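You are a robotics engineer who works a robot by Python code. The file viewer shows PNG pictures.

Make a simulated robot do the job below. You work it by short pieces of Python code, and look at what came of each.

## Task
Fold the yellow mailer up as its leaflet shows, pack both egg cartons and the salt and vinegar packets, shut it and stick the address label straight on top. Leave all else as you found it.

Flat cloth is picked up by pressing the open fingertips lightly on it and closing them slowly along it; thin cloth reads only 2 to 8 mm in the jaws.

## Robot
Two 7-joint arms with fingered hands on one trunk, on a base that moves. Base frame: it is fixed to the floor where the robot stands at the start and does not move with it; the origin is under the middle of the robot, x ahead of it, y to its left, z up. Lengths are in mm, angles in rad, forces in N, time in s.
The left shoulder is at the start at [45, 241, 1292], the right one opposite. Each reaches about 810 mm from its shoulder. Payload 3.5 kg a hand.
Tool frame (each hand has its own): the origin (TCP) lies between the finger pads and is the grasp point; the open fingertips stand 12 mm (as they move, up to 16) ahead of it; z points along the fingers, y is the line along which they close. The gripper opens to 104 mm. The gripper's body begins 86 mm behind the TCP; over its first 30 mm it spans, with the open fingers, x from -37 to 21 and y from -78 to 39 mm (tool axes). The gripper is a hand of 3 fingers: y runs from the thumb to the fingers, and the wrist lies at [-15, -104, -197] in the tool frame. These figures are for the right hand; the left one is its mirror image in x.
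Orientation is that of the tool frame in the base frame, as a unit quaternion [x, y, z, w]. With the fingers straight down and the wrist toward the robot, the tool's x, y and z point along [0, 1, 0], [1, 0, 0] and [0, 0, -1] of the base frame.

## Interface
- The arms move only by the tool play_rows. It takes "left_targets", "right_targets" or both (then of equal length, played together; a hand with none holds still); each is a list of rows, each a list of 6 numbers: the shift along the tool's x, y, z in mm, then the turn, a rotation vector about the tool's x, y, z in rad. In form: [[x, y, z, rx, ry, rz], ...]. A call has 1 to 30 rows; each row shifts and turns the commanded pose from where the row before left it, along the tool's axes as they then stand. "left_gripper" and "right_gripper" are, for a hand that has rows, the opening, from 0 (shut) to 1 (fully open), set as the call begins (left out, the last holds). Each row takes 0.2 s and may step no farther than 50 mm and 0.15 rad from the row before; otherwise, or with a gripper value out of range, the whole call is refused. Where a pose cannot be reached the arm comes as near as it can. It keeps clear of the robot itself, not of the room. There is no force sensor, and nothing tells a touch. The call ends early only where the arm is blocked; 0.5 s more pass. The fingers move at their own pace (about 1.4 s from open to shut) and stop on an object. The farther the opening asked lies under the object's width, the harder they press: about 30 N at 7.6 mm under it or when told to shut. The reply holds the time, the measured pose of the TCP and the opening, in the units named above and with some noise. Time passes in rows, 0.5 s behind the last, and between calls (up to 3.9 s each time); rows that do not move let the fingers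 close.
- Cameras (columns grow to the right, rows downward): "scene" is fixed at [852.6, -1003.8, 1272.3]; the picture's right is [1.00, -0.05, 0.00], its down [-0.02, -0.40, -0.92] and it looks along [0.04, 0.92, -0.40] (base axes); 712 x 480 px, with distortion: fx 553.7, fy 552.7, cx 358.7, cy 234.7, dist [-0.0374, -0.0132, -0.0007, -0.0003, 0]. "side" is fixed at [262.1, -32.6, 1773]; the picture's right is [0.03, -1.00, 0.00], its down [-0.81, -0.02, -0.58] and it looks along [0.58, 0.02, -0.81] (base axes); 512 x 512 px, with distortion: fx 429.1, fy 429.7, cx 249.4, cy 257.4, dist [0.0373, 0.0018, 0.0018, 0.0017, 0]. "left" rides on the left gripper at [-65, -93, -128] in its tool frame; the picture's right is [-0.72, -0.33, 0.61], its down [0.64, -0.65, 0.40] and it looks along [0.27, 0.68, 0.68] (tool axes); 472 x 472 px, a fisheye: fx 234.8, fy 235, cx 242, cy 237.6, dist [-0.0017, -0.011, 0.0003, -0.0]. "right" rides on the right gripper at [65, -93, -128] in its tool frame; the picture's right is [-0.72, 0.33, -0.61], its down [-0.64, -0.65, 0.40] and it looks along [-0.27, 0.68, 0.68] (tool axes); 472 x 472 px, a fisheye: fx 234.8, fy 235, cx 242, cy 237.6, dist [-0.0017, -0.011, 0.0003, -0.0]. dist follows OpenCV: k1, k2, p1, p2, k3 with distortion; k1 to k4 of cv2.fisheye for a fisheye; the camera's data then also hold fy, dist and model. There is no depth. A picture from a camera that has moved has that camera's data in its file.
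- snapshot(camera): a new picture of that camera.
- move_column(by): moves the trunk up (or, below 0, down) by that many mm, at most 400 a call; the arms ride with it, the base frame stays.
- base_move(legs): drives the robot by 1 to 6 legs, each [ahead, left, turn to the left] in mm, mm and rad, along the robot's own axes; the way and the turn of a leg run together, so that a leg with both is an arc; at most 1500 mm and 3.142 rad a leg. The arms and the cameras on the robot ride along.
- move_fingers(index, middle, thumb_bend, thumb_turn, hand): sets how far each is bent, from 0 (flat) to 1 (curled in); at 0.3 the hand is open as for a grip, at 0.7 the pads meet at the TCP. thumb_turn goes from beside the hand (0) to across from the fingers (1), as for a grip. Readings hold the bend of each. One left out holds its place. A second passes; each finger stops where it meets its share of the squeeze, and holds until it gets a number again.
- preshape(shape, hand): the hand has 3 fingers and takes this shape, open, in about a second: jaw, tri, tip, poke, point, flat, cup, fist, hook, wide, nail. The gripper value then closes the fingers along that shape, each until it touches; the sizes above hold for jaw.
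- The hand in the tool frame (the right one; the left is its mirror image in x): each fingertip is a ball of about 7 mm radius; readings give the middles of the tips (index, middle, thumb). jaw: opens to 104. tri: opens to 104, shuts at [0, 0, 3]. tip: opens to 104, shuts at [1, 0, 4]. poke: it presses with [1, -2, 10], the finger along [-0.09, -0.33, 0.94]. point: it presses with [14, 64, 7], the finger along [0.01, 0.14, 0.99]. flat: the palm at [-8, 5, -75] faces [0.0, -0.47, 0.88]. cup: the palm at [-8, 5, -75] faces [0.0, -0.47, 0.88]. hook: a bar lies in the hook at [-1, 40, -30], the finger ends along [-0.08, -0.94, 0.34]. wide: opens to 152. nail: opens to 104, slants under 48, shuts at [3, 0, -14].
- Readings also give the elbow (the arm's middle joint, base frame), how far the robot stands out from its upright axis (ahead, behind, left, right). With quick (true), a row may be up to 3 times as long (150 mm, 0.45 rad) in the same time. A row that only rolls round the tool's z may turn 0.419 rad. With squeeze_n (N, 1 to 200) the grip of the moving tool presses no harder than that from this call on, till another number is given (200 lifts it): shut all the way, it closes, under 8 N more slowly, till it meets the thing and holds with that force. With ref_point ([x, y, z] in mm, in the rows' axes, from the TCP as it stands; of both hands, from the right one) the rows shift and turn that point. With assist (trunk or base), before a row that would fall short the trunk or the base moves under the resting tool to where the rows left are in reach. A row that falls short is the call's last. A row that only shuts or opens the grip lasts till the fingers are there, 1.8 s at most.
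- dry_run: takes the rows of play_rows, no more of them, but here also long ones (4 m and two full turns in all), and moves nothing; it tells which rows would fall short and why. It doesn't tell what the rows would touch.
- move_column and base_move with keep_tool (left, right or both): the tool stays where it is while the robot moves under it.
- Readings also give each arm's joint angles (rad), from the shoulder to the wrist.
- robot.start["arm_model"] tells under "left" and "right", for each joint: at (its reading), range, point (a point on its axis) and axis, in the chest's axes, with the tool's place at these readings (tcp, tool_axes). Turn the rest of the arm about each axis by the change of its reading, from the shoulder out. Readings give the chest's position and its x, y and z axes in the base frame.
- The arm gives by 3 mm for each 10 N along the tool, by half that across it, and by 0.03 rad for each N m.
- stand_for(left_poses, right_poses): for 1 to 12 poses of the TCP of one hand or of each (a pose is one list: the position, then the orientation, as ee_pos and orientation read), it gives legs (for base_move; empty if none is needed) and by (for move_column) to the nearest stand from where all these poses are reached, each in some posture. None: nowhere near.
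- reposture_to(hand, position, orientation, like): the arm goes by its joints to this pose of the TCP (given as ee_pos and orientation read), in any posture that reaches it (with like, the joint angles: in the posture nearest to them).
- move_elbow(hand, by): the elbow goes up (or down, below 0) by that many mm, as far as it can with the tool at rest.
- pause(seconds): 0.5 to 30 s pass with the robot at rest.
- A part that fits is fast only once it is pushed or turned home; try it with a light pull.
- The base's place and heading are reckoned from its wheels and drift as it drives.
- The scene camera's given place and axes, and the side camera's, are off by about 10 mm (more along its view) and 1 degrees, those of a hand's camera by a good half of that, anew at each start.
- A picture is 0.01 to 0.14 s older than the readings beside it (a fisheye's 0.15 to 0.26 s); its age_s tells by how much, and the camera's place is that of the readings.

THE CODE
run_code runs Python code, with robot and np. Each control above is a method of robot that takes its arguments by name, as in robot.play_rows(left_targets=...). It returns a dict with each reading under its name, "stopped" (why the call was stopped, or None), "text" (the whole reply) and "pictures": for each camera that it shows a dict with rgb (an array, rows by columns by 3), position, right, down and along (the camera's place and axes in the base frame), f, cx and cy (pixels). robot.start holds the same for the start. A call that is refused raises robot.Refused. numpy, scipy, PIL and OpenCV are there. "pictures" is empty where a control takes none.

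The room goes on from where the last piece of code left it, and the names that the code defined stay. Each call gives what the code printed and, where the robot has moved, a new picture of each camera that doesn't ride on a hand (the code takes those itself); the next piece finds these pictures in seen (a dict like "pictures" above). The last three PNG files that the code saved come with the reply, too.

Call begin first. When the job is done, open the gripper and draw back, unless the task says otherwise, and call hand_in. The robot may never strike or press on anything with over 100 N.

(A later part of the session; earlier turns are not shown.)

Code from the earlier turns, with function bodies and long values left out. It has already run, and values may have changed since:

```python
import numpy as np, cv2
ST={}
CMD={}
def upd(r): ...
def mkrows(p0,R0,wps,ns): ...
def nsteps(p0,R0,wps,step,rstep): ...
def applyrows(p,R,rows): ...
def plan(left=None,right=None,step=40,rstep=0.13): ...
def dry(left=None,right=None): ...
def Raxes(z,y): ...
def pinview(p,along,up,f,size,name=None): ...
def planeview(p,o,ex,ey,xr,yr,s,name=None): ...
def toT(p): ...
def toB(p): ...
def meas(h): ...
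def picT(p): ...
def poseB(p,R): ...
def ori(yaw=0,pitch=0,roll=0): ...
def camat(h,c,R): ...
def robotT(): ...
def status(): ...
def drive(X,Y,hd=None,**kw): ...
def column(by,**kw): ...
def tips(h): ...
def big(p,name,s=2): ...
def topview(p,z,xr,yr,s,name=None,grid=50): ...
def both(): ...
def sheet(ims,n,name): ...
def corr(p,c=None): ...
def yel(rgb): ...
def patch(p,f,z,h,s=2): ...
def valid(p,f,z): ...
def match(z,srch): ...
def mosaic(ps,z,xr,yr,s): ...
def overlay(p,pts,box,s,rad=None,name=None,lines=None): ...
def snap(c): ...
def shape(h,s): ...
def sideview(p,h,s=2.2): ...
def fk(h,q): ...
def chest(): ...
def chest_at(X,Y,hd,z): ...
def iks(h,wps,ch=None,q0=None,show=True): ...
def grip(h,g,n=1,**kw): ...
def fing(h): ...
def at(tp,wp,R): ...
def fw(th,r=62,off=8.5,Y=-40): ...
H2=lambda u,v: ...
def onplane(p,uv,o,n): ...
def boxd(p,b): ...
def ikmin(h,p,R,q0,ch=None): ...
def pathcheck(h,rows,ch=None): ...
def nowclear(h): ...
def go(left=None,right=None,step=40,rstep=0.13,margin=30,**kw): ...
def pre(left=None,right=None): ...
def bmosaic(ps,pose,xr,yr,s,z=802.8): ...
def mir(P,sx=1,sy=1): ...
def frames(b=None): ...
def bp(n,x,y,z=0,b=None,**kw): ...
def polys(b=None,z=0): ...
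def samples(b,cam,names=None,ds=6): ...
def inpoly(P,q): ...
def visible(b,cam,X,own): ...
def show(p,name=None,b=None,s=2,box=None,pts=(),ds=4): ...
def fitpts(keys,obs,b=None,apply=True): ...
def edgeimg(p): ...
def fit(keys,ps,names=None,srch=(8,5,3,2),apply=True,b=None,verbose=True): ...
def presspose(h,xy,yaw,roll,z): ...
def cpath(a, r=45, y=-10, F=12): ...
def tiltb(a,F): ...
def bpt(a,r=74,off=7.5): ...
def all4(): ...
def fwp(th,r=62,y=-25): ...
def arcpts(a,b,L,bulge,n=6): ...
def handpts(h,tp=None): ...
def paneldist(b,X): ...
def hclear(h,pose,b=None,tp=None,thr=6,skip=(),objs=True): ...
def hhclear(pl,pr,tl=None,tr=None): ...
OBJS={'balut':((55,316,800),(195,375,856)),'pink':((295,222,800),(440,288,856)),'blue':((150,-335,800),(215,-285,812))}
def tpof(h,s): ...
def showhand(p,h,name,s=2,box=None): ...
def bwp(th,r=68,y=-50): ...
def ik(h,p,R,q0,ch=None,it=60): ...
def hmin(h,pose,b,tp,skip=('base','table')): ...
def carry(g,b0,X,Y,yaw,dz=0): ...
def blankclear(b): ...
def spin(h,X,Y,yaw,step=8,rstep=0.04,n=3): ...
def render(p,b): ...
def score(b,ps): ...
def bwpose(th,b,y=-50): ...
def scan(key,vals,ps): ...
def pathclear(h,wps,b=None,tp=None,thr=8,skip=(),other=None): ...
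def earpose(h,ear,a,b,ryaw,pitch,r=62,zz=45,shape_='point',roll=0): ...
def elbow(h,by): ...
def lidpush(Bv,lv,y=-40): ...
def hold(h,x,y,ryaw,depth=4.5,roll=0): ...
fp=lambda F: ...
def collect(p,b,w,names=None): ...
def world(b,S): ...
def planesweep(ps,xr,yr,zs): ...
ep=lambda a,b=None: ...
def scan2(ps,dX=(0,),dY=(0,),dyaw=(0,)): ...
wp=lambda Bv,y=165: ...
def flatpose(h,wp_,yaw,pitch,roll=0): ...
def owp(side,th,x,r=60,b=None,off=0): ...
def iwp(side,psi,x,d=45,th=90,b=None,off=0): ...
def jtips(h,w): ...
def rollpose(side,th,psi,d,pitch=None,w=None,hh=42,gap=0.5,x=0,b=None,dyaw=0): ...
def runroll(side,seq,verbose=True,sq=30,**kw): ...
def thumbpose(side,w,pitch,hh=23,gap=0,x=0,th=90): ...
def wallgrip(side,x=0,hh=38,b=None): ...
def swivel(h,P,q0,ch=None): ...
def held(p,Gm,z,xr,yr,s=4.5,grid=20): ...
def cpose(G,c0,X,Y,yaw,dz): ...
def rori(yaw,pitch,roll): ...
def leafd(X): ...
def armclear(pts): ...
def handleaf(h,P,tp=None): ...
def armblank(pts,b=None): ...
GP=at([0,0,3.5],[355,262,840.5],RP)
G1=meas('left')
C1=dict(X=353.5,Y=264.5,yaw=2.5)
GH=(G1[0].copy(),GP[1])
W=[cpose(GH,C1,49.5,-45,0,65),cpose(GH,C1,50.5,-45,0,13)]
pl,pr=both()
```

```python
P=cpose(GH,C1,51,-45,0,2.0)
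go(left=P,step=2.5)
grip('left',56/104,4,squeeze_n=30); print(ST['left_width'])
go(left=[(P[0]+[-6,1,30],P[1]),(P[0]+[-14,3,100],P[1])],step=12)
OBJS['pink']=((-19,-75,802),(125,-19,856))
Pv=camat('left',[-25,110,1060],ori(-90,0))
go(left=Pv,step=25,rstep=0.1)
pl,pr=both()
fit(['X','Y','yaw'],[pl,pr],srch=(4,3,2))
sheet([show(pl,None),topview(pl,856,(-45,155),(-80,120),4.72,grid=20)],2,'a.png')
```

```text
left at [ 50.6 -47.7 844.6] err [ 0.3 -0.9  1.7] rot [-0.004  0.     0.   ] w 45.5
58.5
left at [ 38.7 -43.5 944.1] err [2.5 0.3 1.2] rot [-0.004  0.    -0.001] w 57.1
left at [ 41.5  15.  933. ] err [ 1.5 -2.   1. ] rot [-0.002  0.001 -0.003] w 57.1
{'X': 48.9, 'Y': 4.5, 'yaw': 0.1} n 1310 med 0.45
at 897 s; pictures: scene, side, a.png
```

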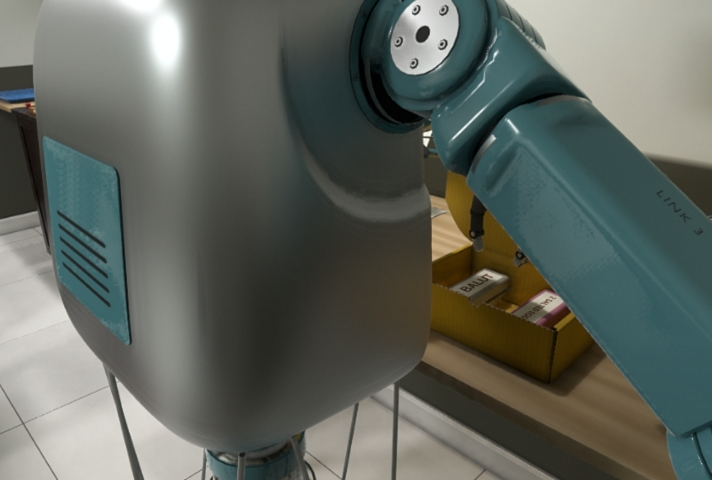

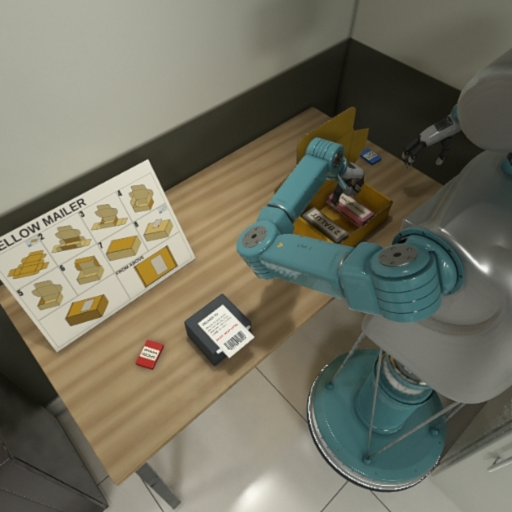

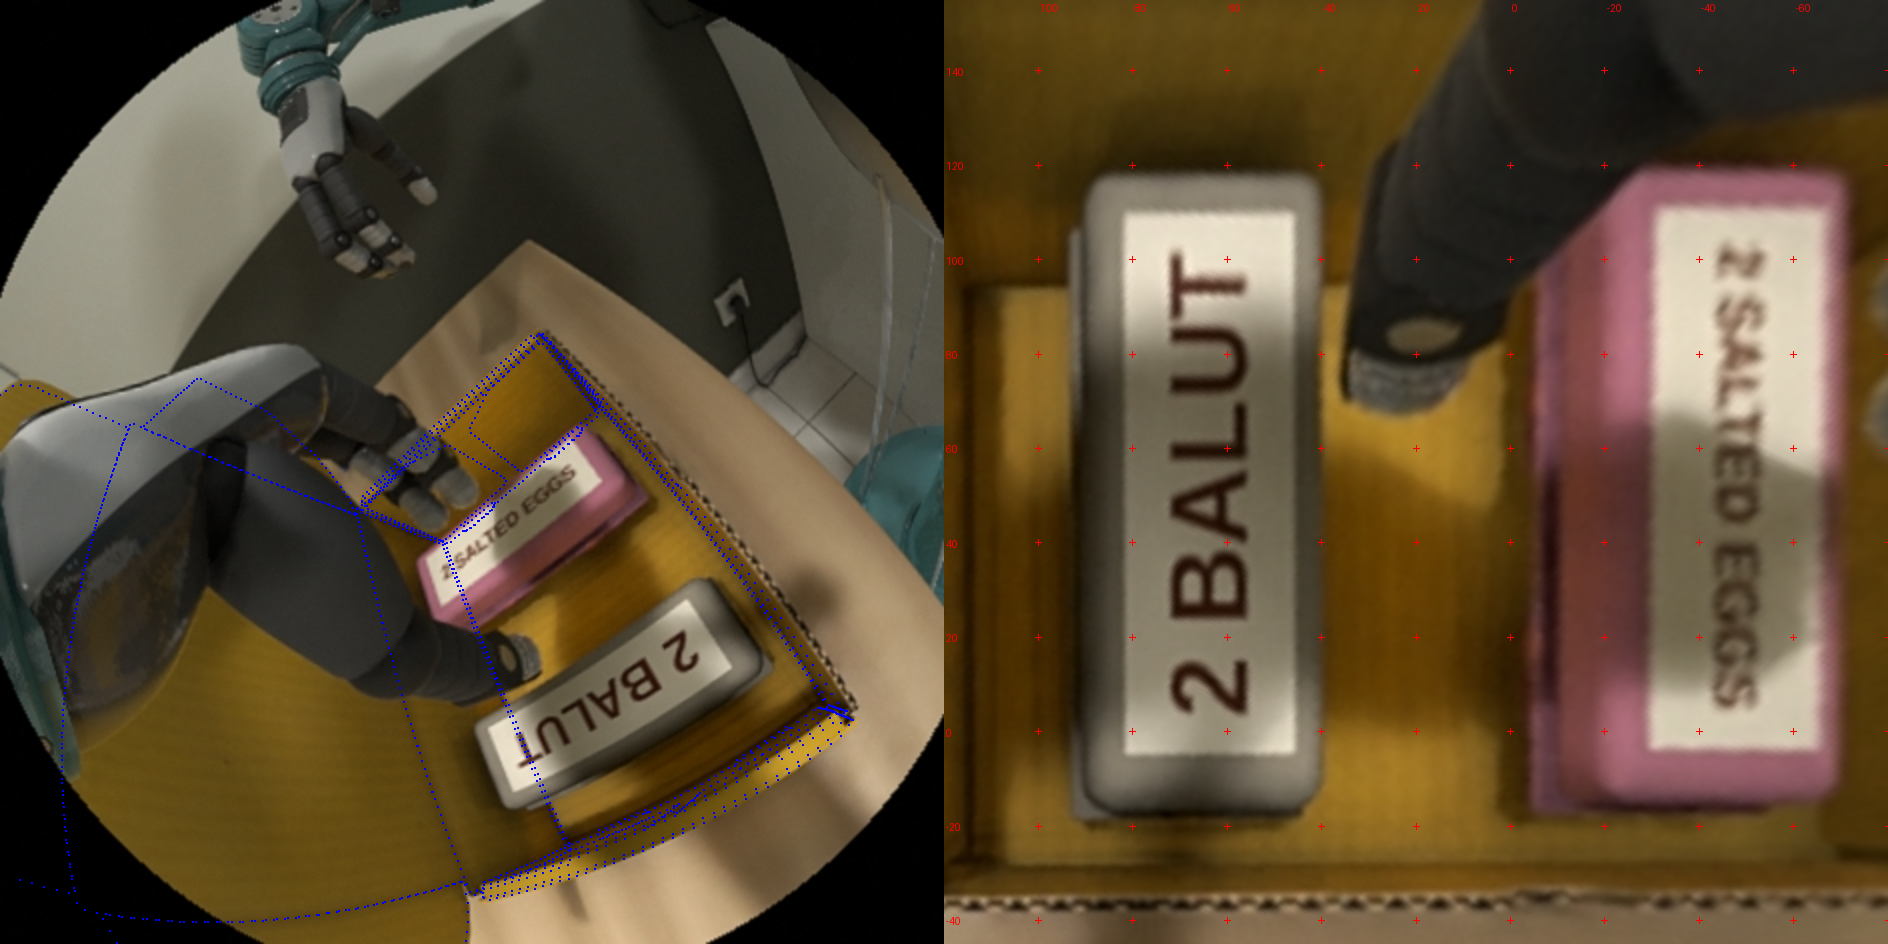

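```python
Pv=camat('left',[-25,60,1045],ori(-90,0)); print(hclear('left',Pv,thr=20))
go(left=Pv,step=25); upd(robot.pause(seconds=0.5)); q=snap('left')
topview(q,802.8,(-45,145),(70,150),6,'a.png',grid=20)
PB=[camat('right',[95,-300,1010],ori(10,0)),camat('right',[130,-345,985],ori(35,0))]
pathclear('right',PB,None,None,25); pre(right=PB); VB=[]
for P in PB:
    go(right=P,step=30,margin=45); upd(robot.pause(seconds=0.5)); VB.append(snap('right'))
sheet([topview(v,812,(125,235),(-365,-255),7,grid=10) for v in VB],2,'b.png')
```

```text
left at [ 40.7 -35.2 918.6] err [ 0.7 -2.2  1.6] rot [ 0.002 -0.001 -0.003] w 57.1
right path: [] other hand (115, 'index', 'index')
right ((59.86426777908156, 'wallR'), np.float64(4.4478278073967787e-13), array([ -88., -307., 1092.]), array([ 0.95,  0.63, -0.27,  0.65,  1.18, -1.17, -1.09]))
every row is in reach
right at [ 197.3 -348.1  881.7] err [-0.6 -0.2 -0.3] rot [ 0.003 -0.001 -0.005] w 75.4
right at [ 243.9 -344.6  855.8] err [ 0.4  0.3 -1.2] rot [-0.004 -0.001 -0.001] w 75.4
at 903 s; pictures: scene, side, a.png, b.png
```

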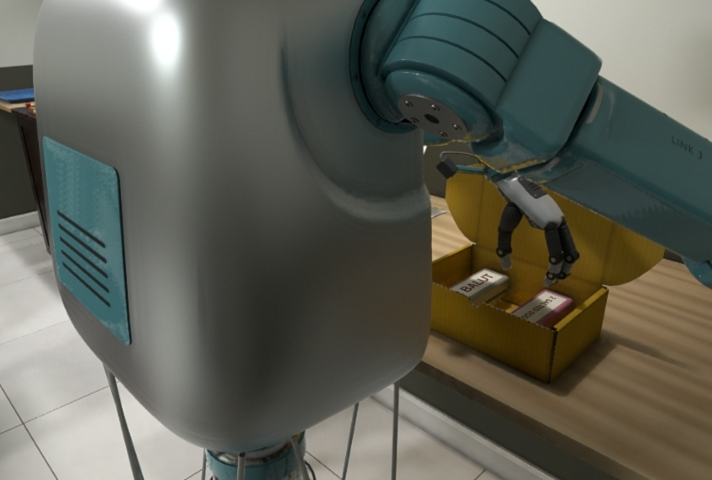

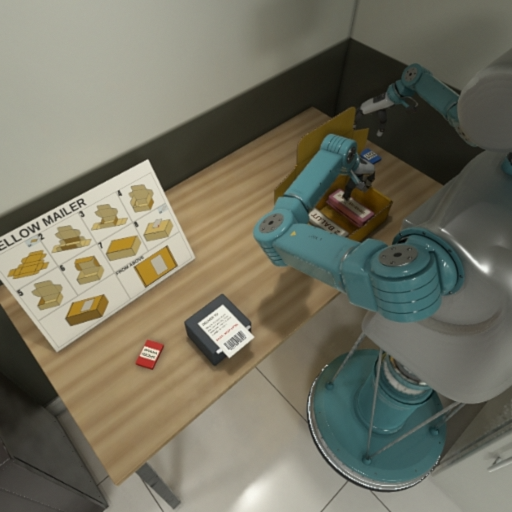

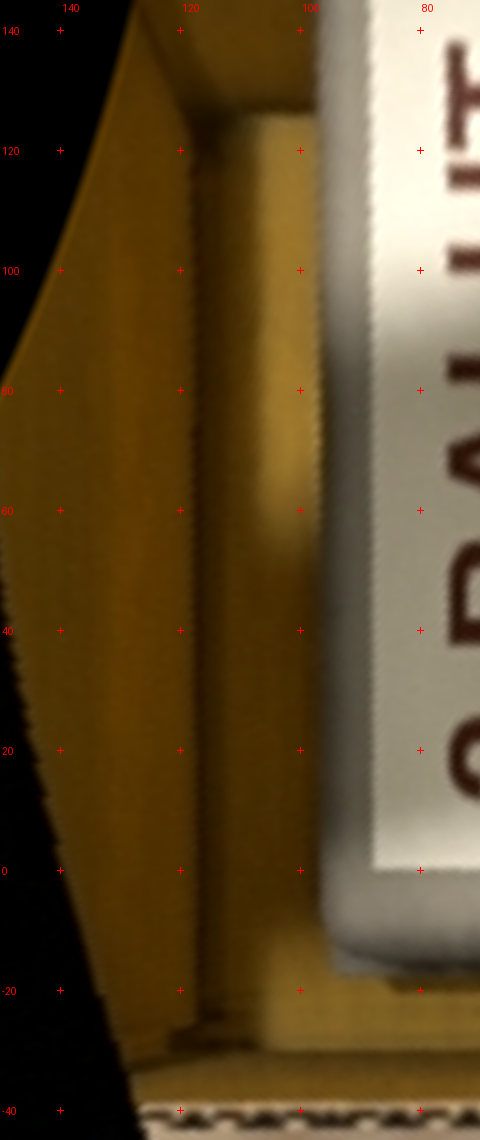

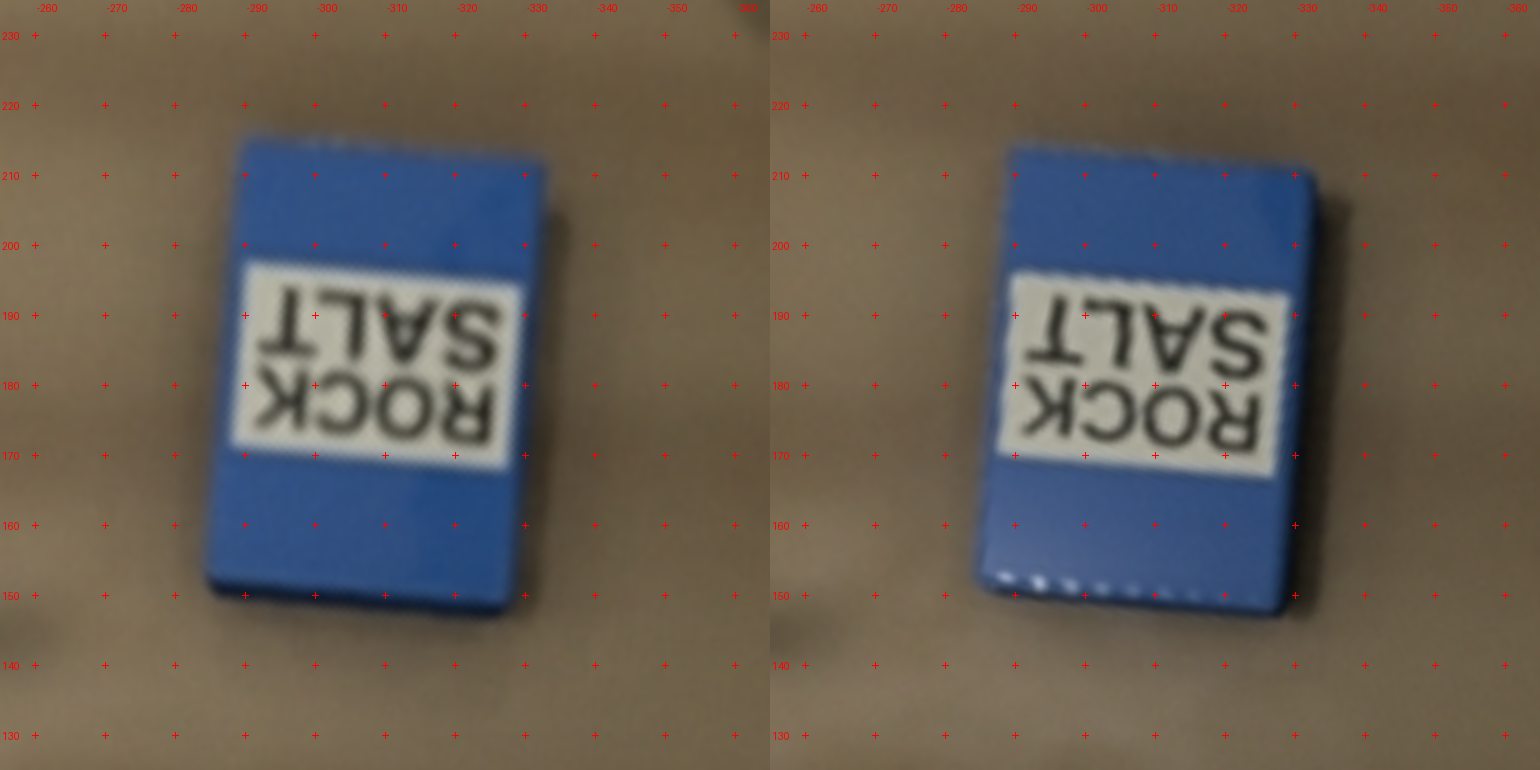

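```python
OBJS['balut']=((-19,36,802),(125,91,856)); OBJS['pink']=((-19,-75.5,802),(125,-20,856))
p,R=CMD['left']
WL=[(p+[-10,40,45],R),(np.array([40,300,965.]),ori(-80,0)),camat('left',[0,655,1060],ori(-54,0))]
pathclear('left',WL,None,None,25); pre(left=WL)
go(left=WL,step=35,lg=0.8); upd(robot.pause(seconds=0.5)); VR=[snap('left')]
RS=ori(-4.5,0); GS=at([0,0,3.7],[182,-308.3,808.5],RS)
WR=[(GS[0]+[0,0,55],RS),(GS[0]+[0,0,14],RS)]
pre(right=WR+[GS])
go(right=WR,step=20,rg=0.8,margin=45); upd(robot.pause(seconds=0.5)); pr=snap('right'); print(tips('right'))
sheet([show(pr,None,pts=tips('right')),topview(pr,812,(123,241),(-367,-249),8,grid=10)],2,'a.png')
topview(VR[0],812,(25,145),(590,710),7,'b.png',grid=10)
```

```text
left path: [] other hand (254, 'middle', 'cam')
left ((152.39612723457867, 'label'), np.float64(4.279055535027611e-13), array([-205.,  629., 1175.]), array([ 0.91,  1.29, -0.91,  1.15,  2.05, -1.19, -1.31]))
every row is in reach
left at [109.5 614.8 929. ] err [ 2.2 -3.2 -3. ] rot [-0.006  0.002 -0.008] w 84.3
right ((75.2163530295598, 'wallR'), np.float64(4.738579717726474e-13), array([-203., -321., 1012.]), array([ 0.37,  0.68, -0.19,  1.47,  0.58, -1.  ,  0.19]))
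every row is in reach
right at [ 182.8 -308.2  825. ] err [ 0.8  0.1 -1.2] rot [-0.    -0.004 -0.003] w 85.7
[[ 231.994 -306.245  821.118]
 [ 229.845 -323.828  821.716]
 [ 134.435 -305.356  821.983]]
at 912 s; pictures: scene, side, a.png, b.png
```

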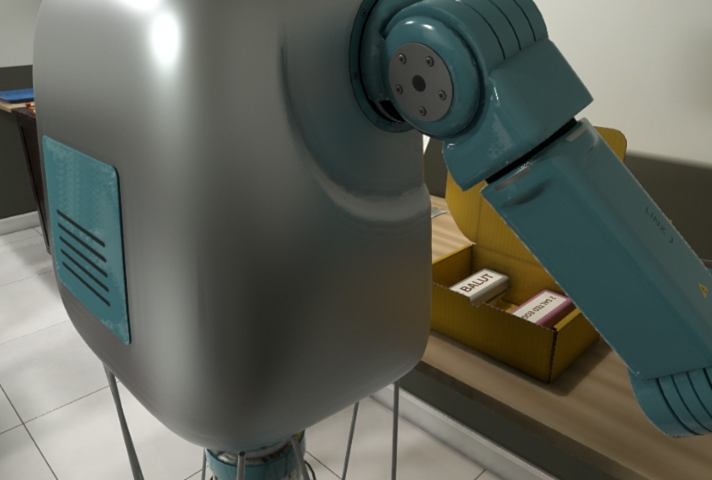

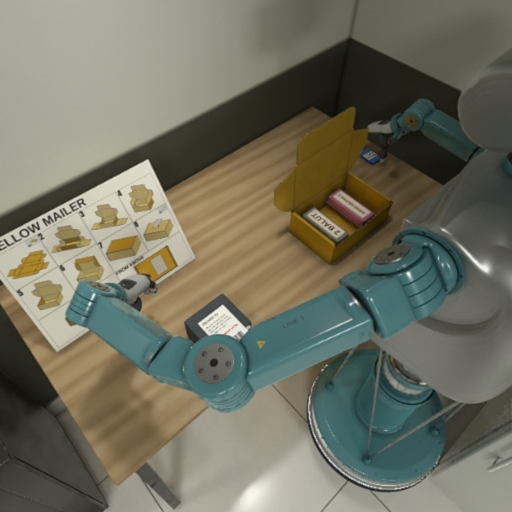

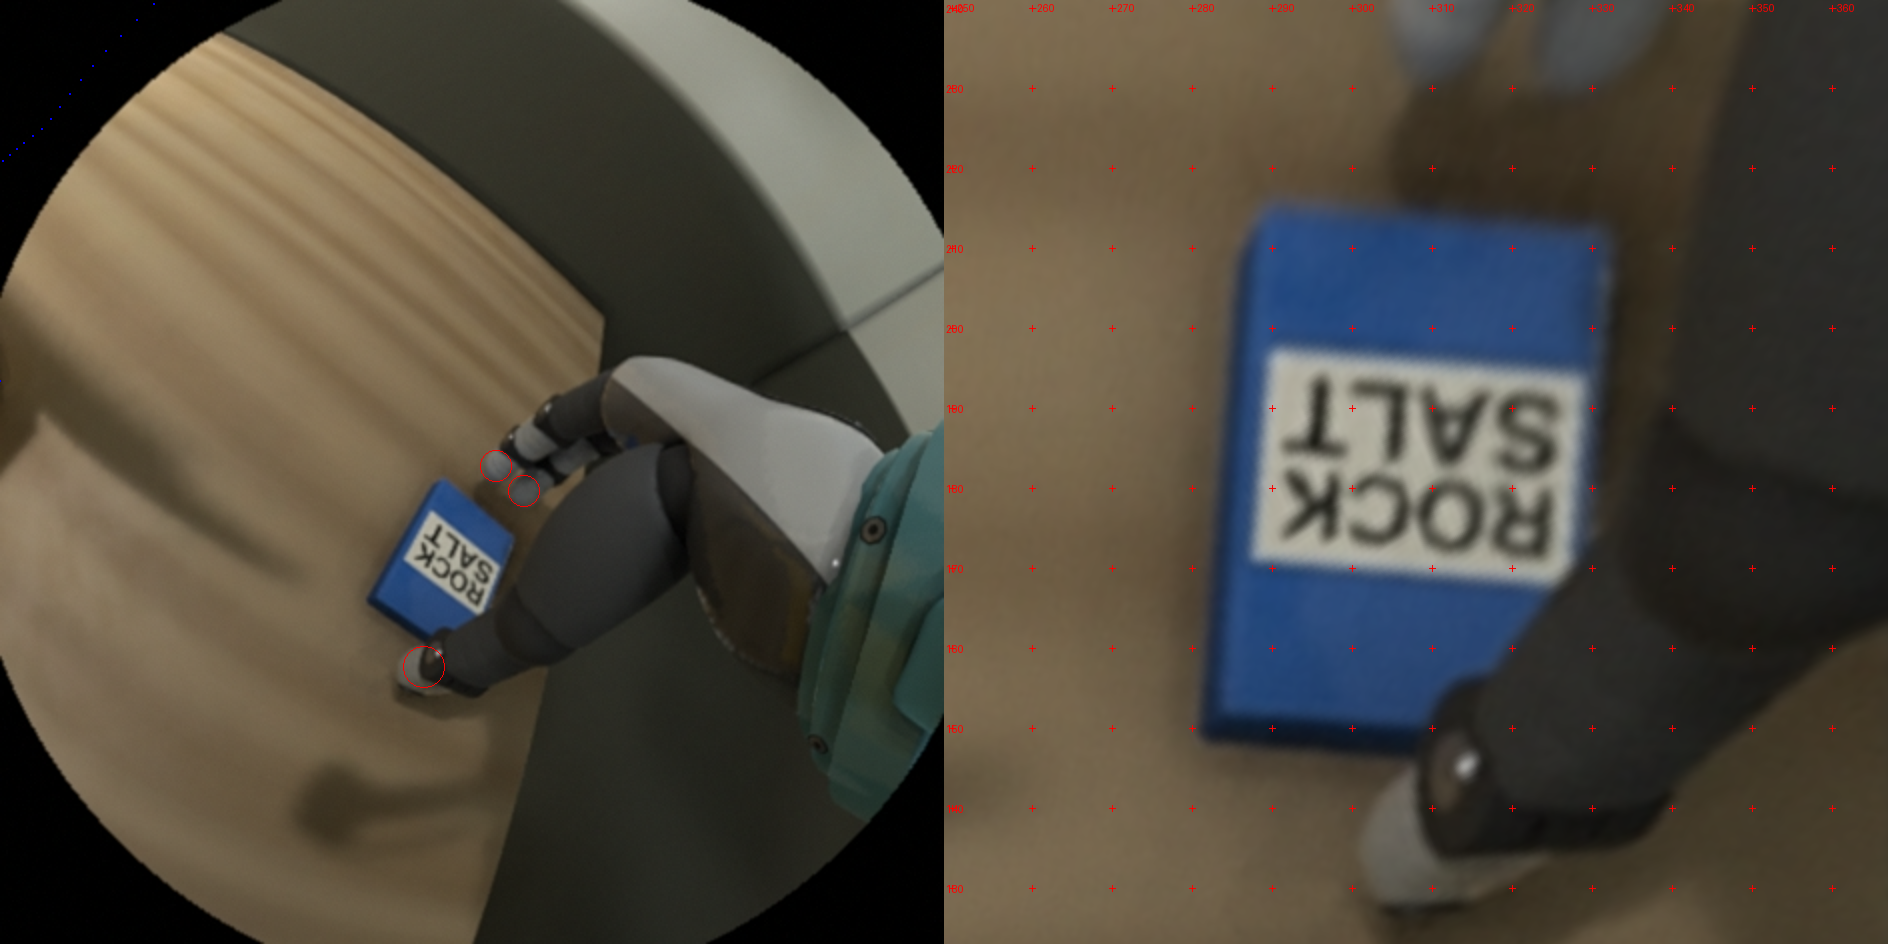

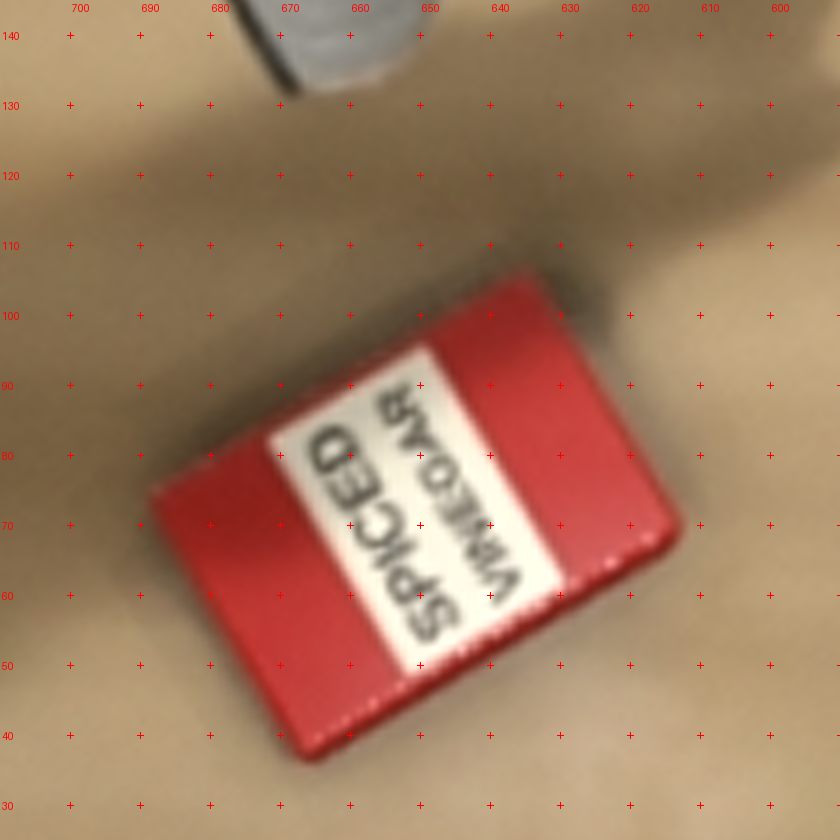

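```python
GS=(GS[0]+[-0.3,1.2,0.3],RS)
go(right=GS,step=6); print(tips('right'))
r=upd(robot.play_rows(right_targets=[[0]*6],right_gripper=0,squeeze_n=7)); upd(robot.pause(seconds=0.8))
print(ST['right_width'],tips('right')); G2=meas('right'); p0=snap('right')
go(right=(GS[0]+[0,0,25],RS),step=6); upd(robot.pause(seconds=0.5)); p1=snap('right'); print(ST['right_width'])
sheet([held(q,G2,812,(123,241),(-367,-249),6,10) for q in (p0,p1)],2,'a.png'); print(G2[0]); big(p1,'b.png')
```

```text
right at [ 181.7 -306.7  812.3] err [-0.   0.4 -0.2] rot [-0.    -0.004 -0.002] w 85.7
[[ 230.8   -304.5    808.318]
 [ 228.683 -322.086  808.916]
 [ 133.239 -303.786  809.183]]
60.8 [[ 212.163 -303.247  809.034]
 [ 212.637 -319.838  808.843]
 [ 136.106 -303.358  809.595]]
right at [ 182.4 -306.9  837.3] err [ 0.7  0.2 -0.2] rot [-0.    -0.004 -0.002] w 62.8
62.9
[ 181.787 -306.525  812.5  ]
at 917 s; pictures: scene, side, a.png, b.png
```

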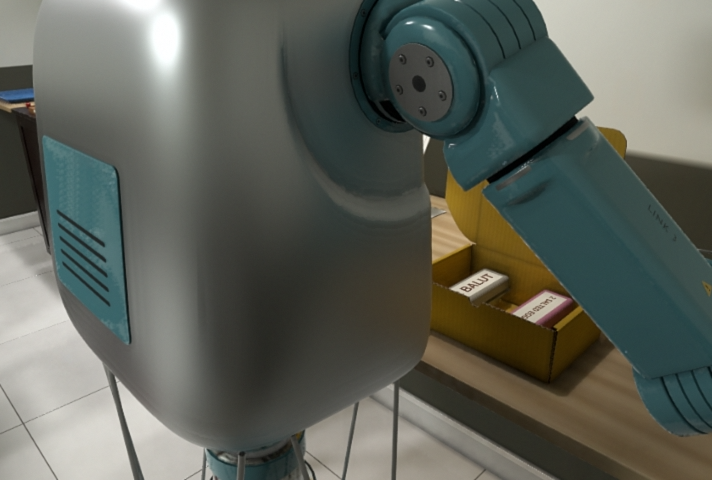

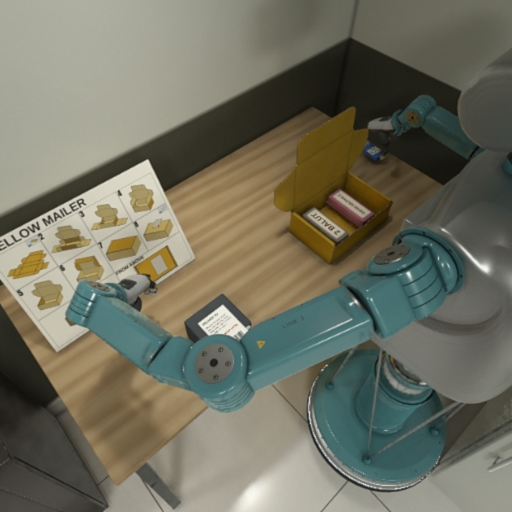

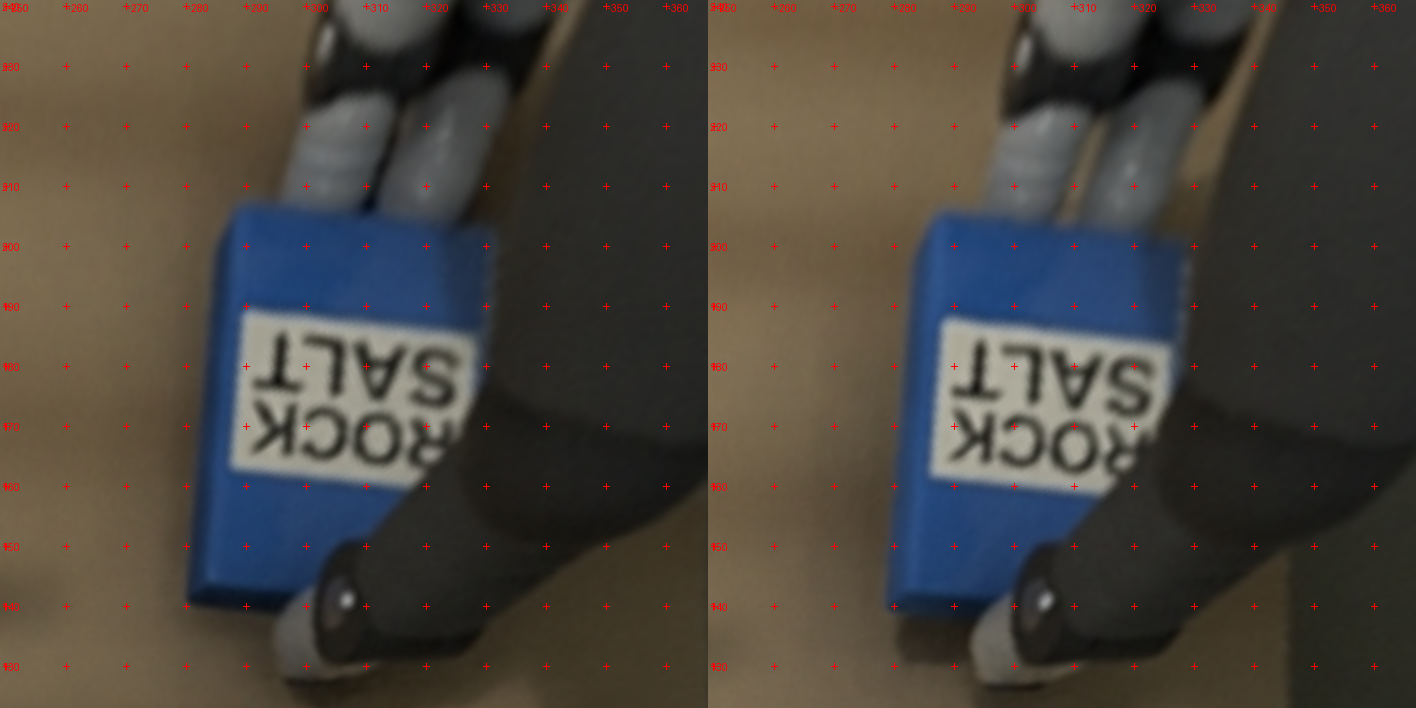

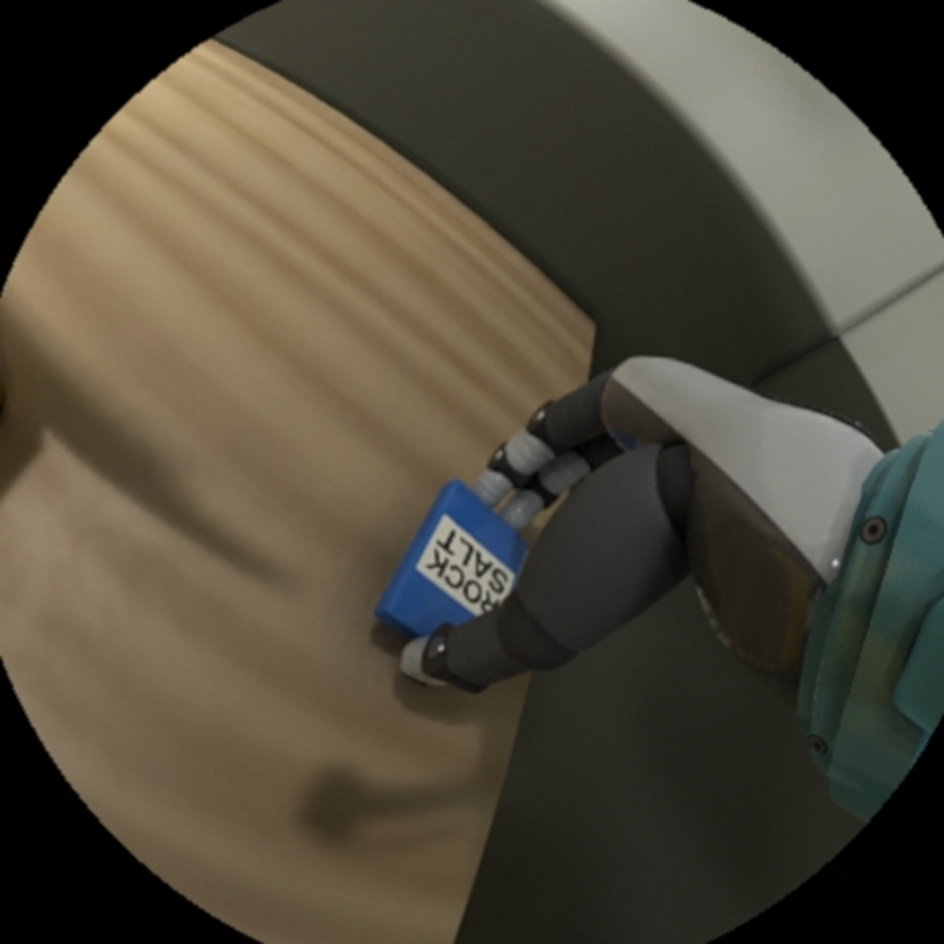

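```python
C2=dict(X=173.5,Y=-307,yaw=-5.3); GH=(G2[0].copy(),RS); OBJS.pop('blue',None)
W=[cpose(GH,C2,160,-305,-3,80),cpose(GH,C2,55,-270,10,115),cpose(GH,C2,35,-130,10,115),cpose(GH,C2,42,0,2,115),cpose(GH,C2,46,8,0,85)]
pathclear('right',W,None,None,20); pre(right=W+[cpose(GH,C2,46,8,0,3)])
print(hclear('right',cpose(GH,C2,46,8,0,3),None,jtips('right',80),thr=14,skip=('base','table')))
```

```text
right path: [] other hand (503, 'index', 'cam')
right ((82.45439311950548, 'wallR'), np.float64(4.4665424222188726e-13), array([-225., -217.,  951.]), array([ 0.27,  0.34, -0.79,  2.04, -0.12, -1.47,  0.85]))
every row is in reach
middle~pink:9 middle_d~pink:10 index_d~balut:12 index~balut:12 middle~B:12 middle_tip~pink:12 index_tip~balut:13 middle_d~B:13
at 917 s; pictures: scene, side
```

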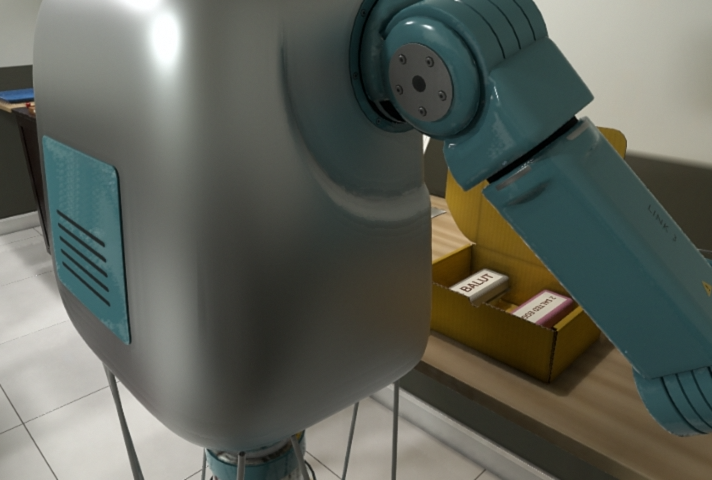

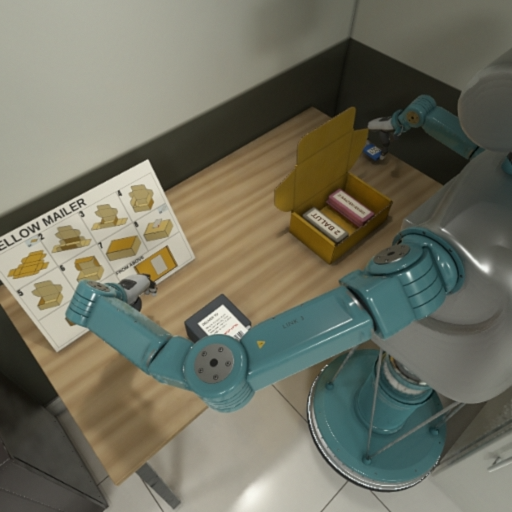

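```python
go(right=W,step=20,rstep=0.06,margin=45); upd(robot.pause(seconds=0.5)); pr=snap('right')
fit(['X','Y','yaw'],[pr],srch=(4,3,2),apply=False)
sheet([show(pr,None),topview(pr,856,(-45,155),(-80,120),4.72,grid=20)],2,'a.png')
held(pr,G2,812,(123,241),(-367,-249),6,10).save('b.png'); print(ST['right_width'],tips('right'))
```

```text
right at [ 53.2   9.  896.4] err [-1.  -0.2 -1.1] rot [-0.003 -0.003  0.001] w 61.0
{'X': 48.8, 'Y': 2.1, 'yaw': 0.5} n 700 med 0.41
61.0 [[ 82.815  15.195 893.086]
 [ 83.063  -1.703 893.335]
 [  7.112   7.882 893.745]]
at 924 s; pictures: scene, side, a.png, b.png
```

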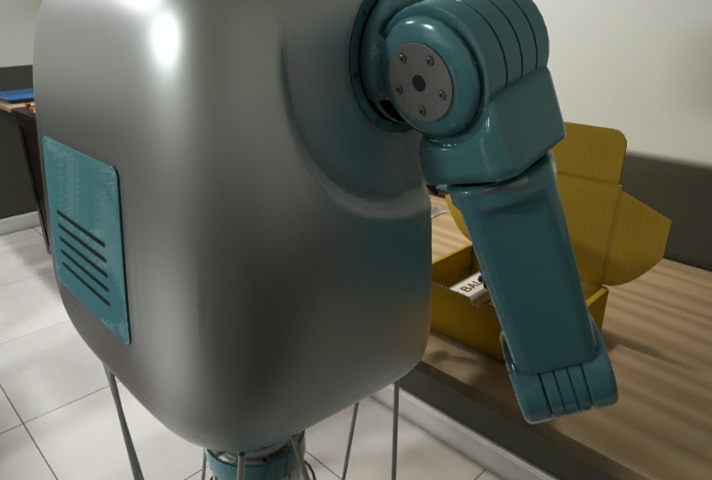

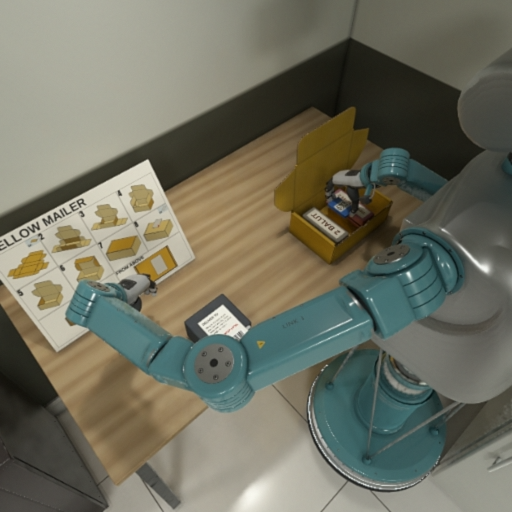

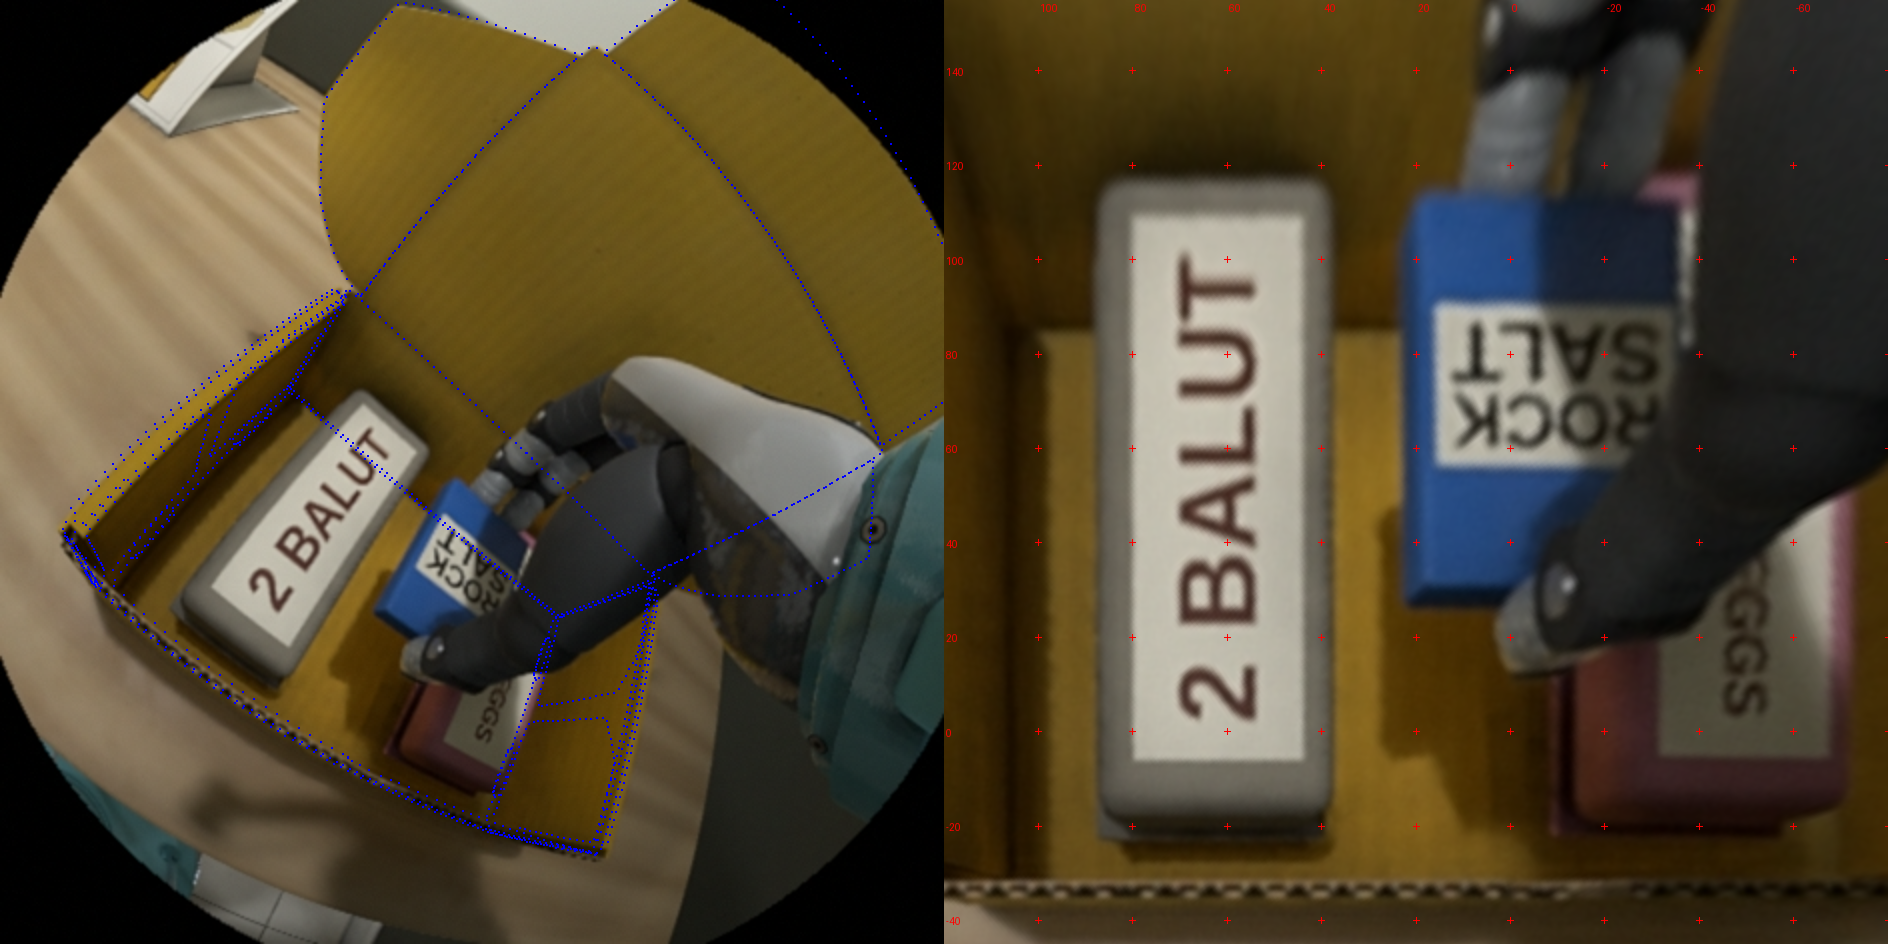

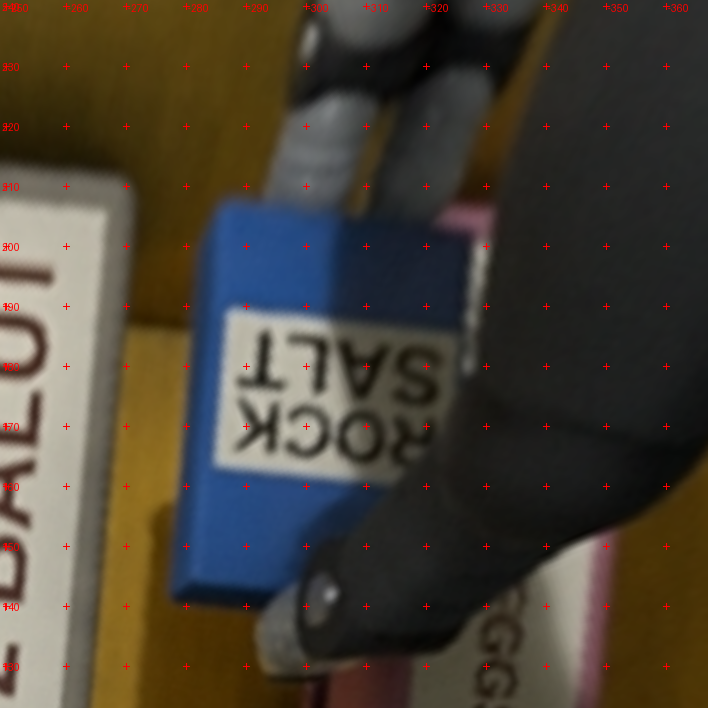

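```python
go(right=[cpose(GH,C2,47,4.8,0,70),cpose(GH,C2,47,4.8,0,33)],step=8); upd(robot.pause(seconds=0.5)); pr=snap('right')
sheet([topview(pr,z,(-35,135),(-70,80),5,grid=10) for z in (856,829)],2,'a.png'); print(meas('right')[0],pr['position'])
```

```text
right at [ 55.9   6.7 843.8] err [ 0.7  0.7 -1.7] rot [-0.003 -0.003  0.001] w 61.0
[ 55.869   6.833 844.2  ] [-45.039  70.632 977.293]
at 926 s; pictures: scene, side, a.png
```

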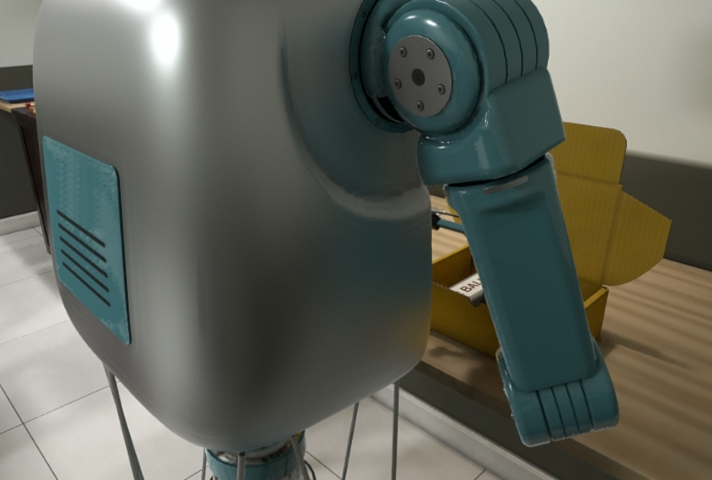

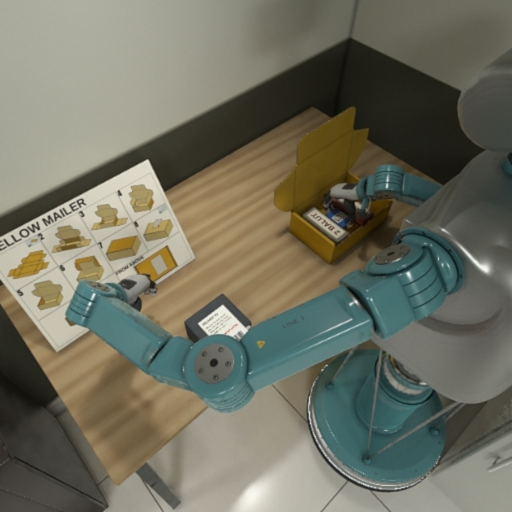

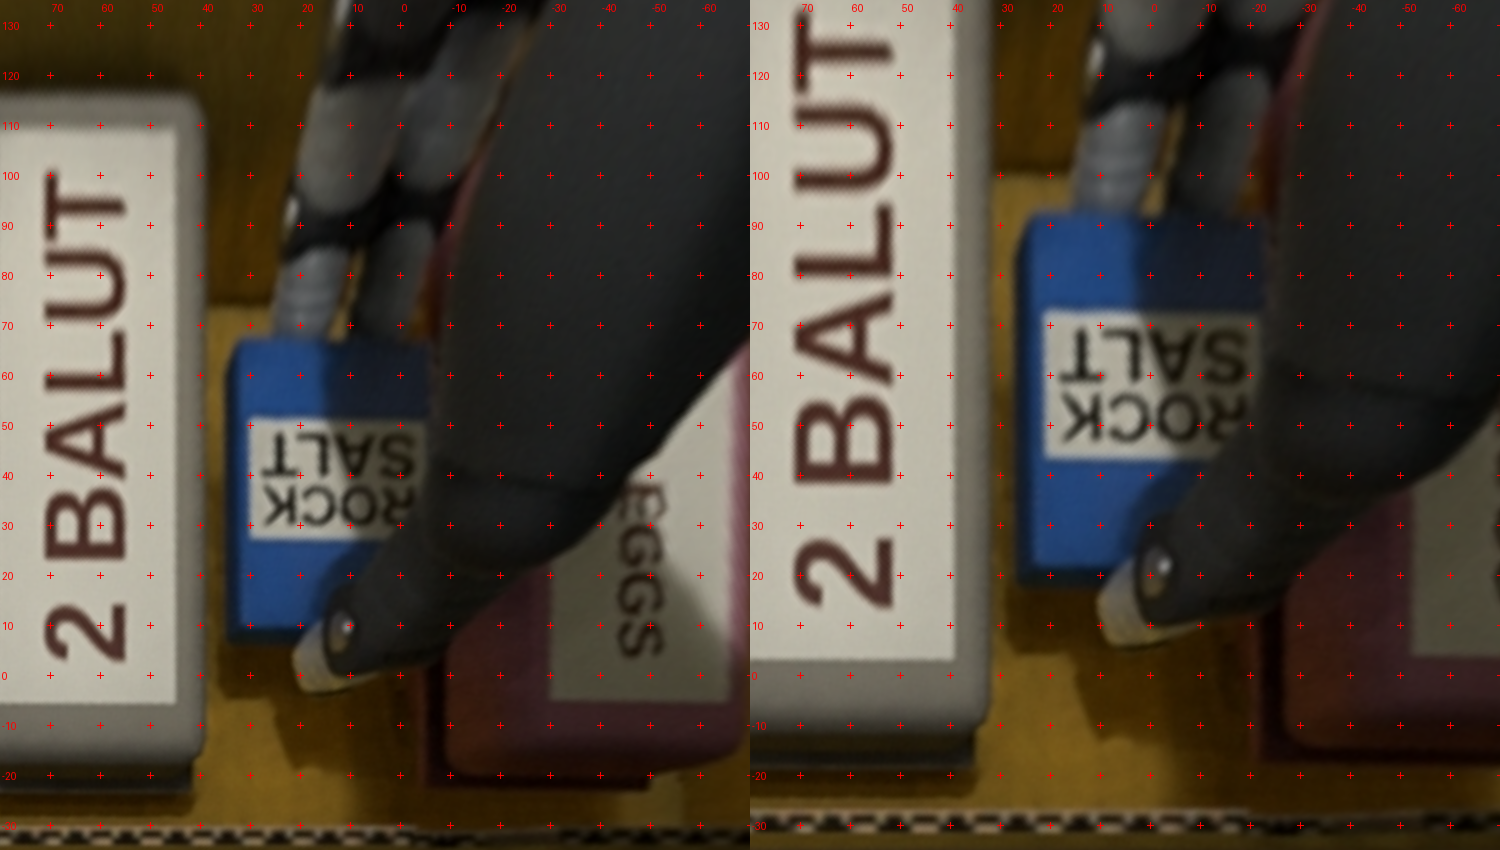

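```python
P=cpose(GH,C2,47,5.5,0,3.6)
go(right=[cpose(GH,C2,47,5.5,0,12),P],step=4); print(tips('right'))
grip('right',79/104,4,squeeze_n=30); print(ST['right_width'],tips('right'))
go(right=[(P[0]+[0,0,35],P[1]),(P[0]+[-6,0,115],P[1])],step=14)
upd(robot.pause(seconds=0.5)); pr=snap('right')
sheet([show(pr,None),topview(pr,815,(-45,155),(-80,120),4.72,grid=20)],2,'a.png')
fit(['X','Y','yaw'],[pr],srch=(4,3,2),apply=False)
```

```text
right at [ 56.5   7.8 816. ] err [ 1.3  1.  -0.1] rot [-0.003 -0.003  0.001] w 61.0
[[ 86.398  13.905 812.486]
 [ 86.646  -2.993 812.735]
 [ 10.695   6.592 813.145]]
78.7 [[102.569  14.074 812.741]
 [101.92   -2.938 812.487]
 [  8.261   6.987 813.235]]
right at [ 50.1   6.7 929.5] err [ 0.9 -0.  -1.6] rot [-0.003 -0.003  0.001] w 78.7
{'X': 48.7, 'Y': 0.9, 'yaw': 0.4} n 763 med 0.45
at 933 s; pictures: scene, side, a.png
```

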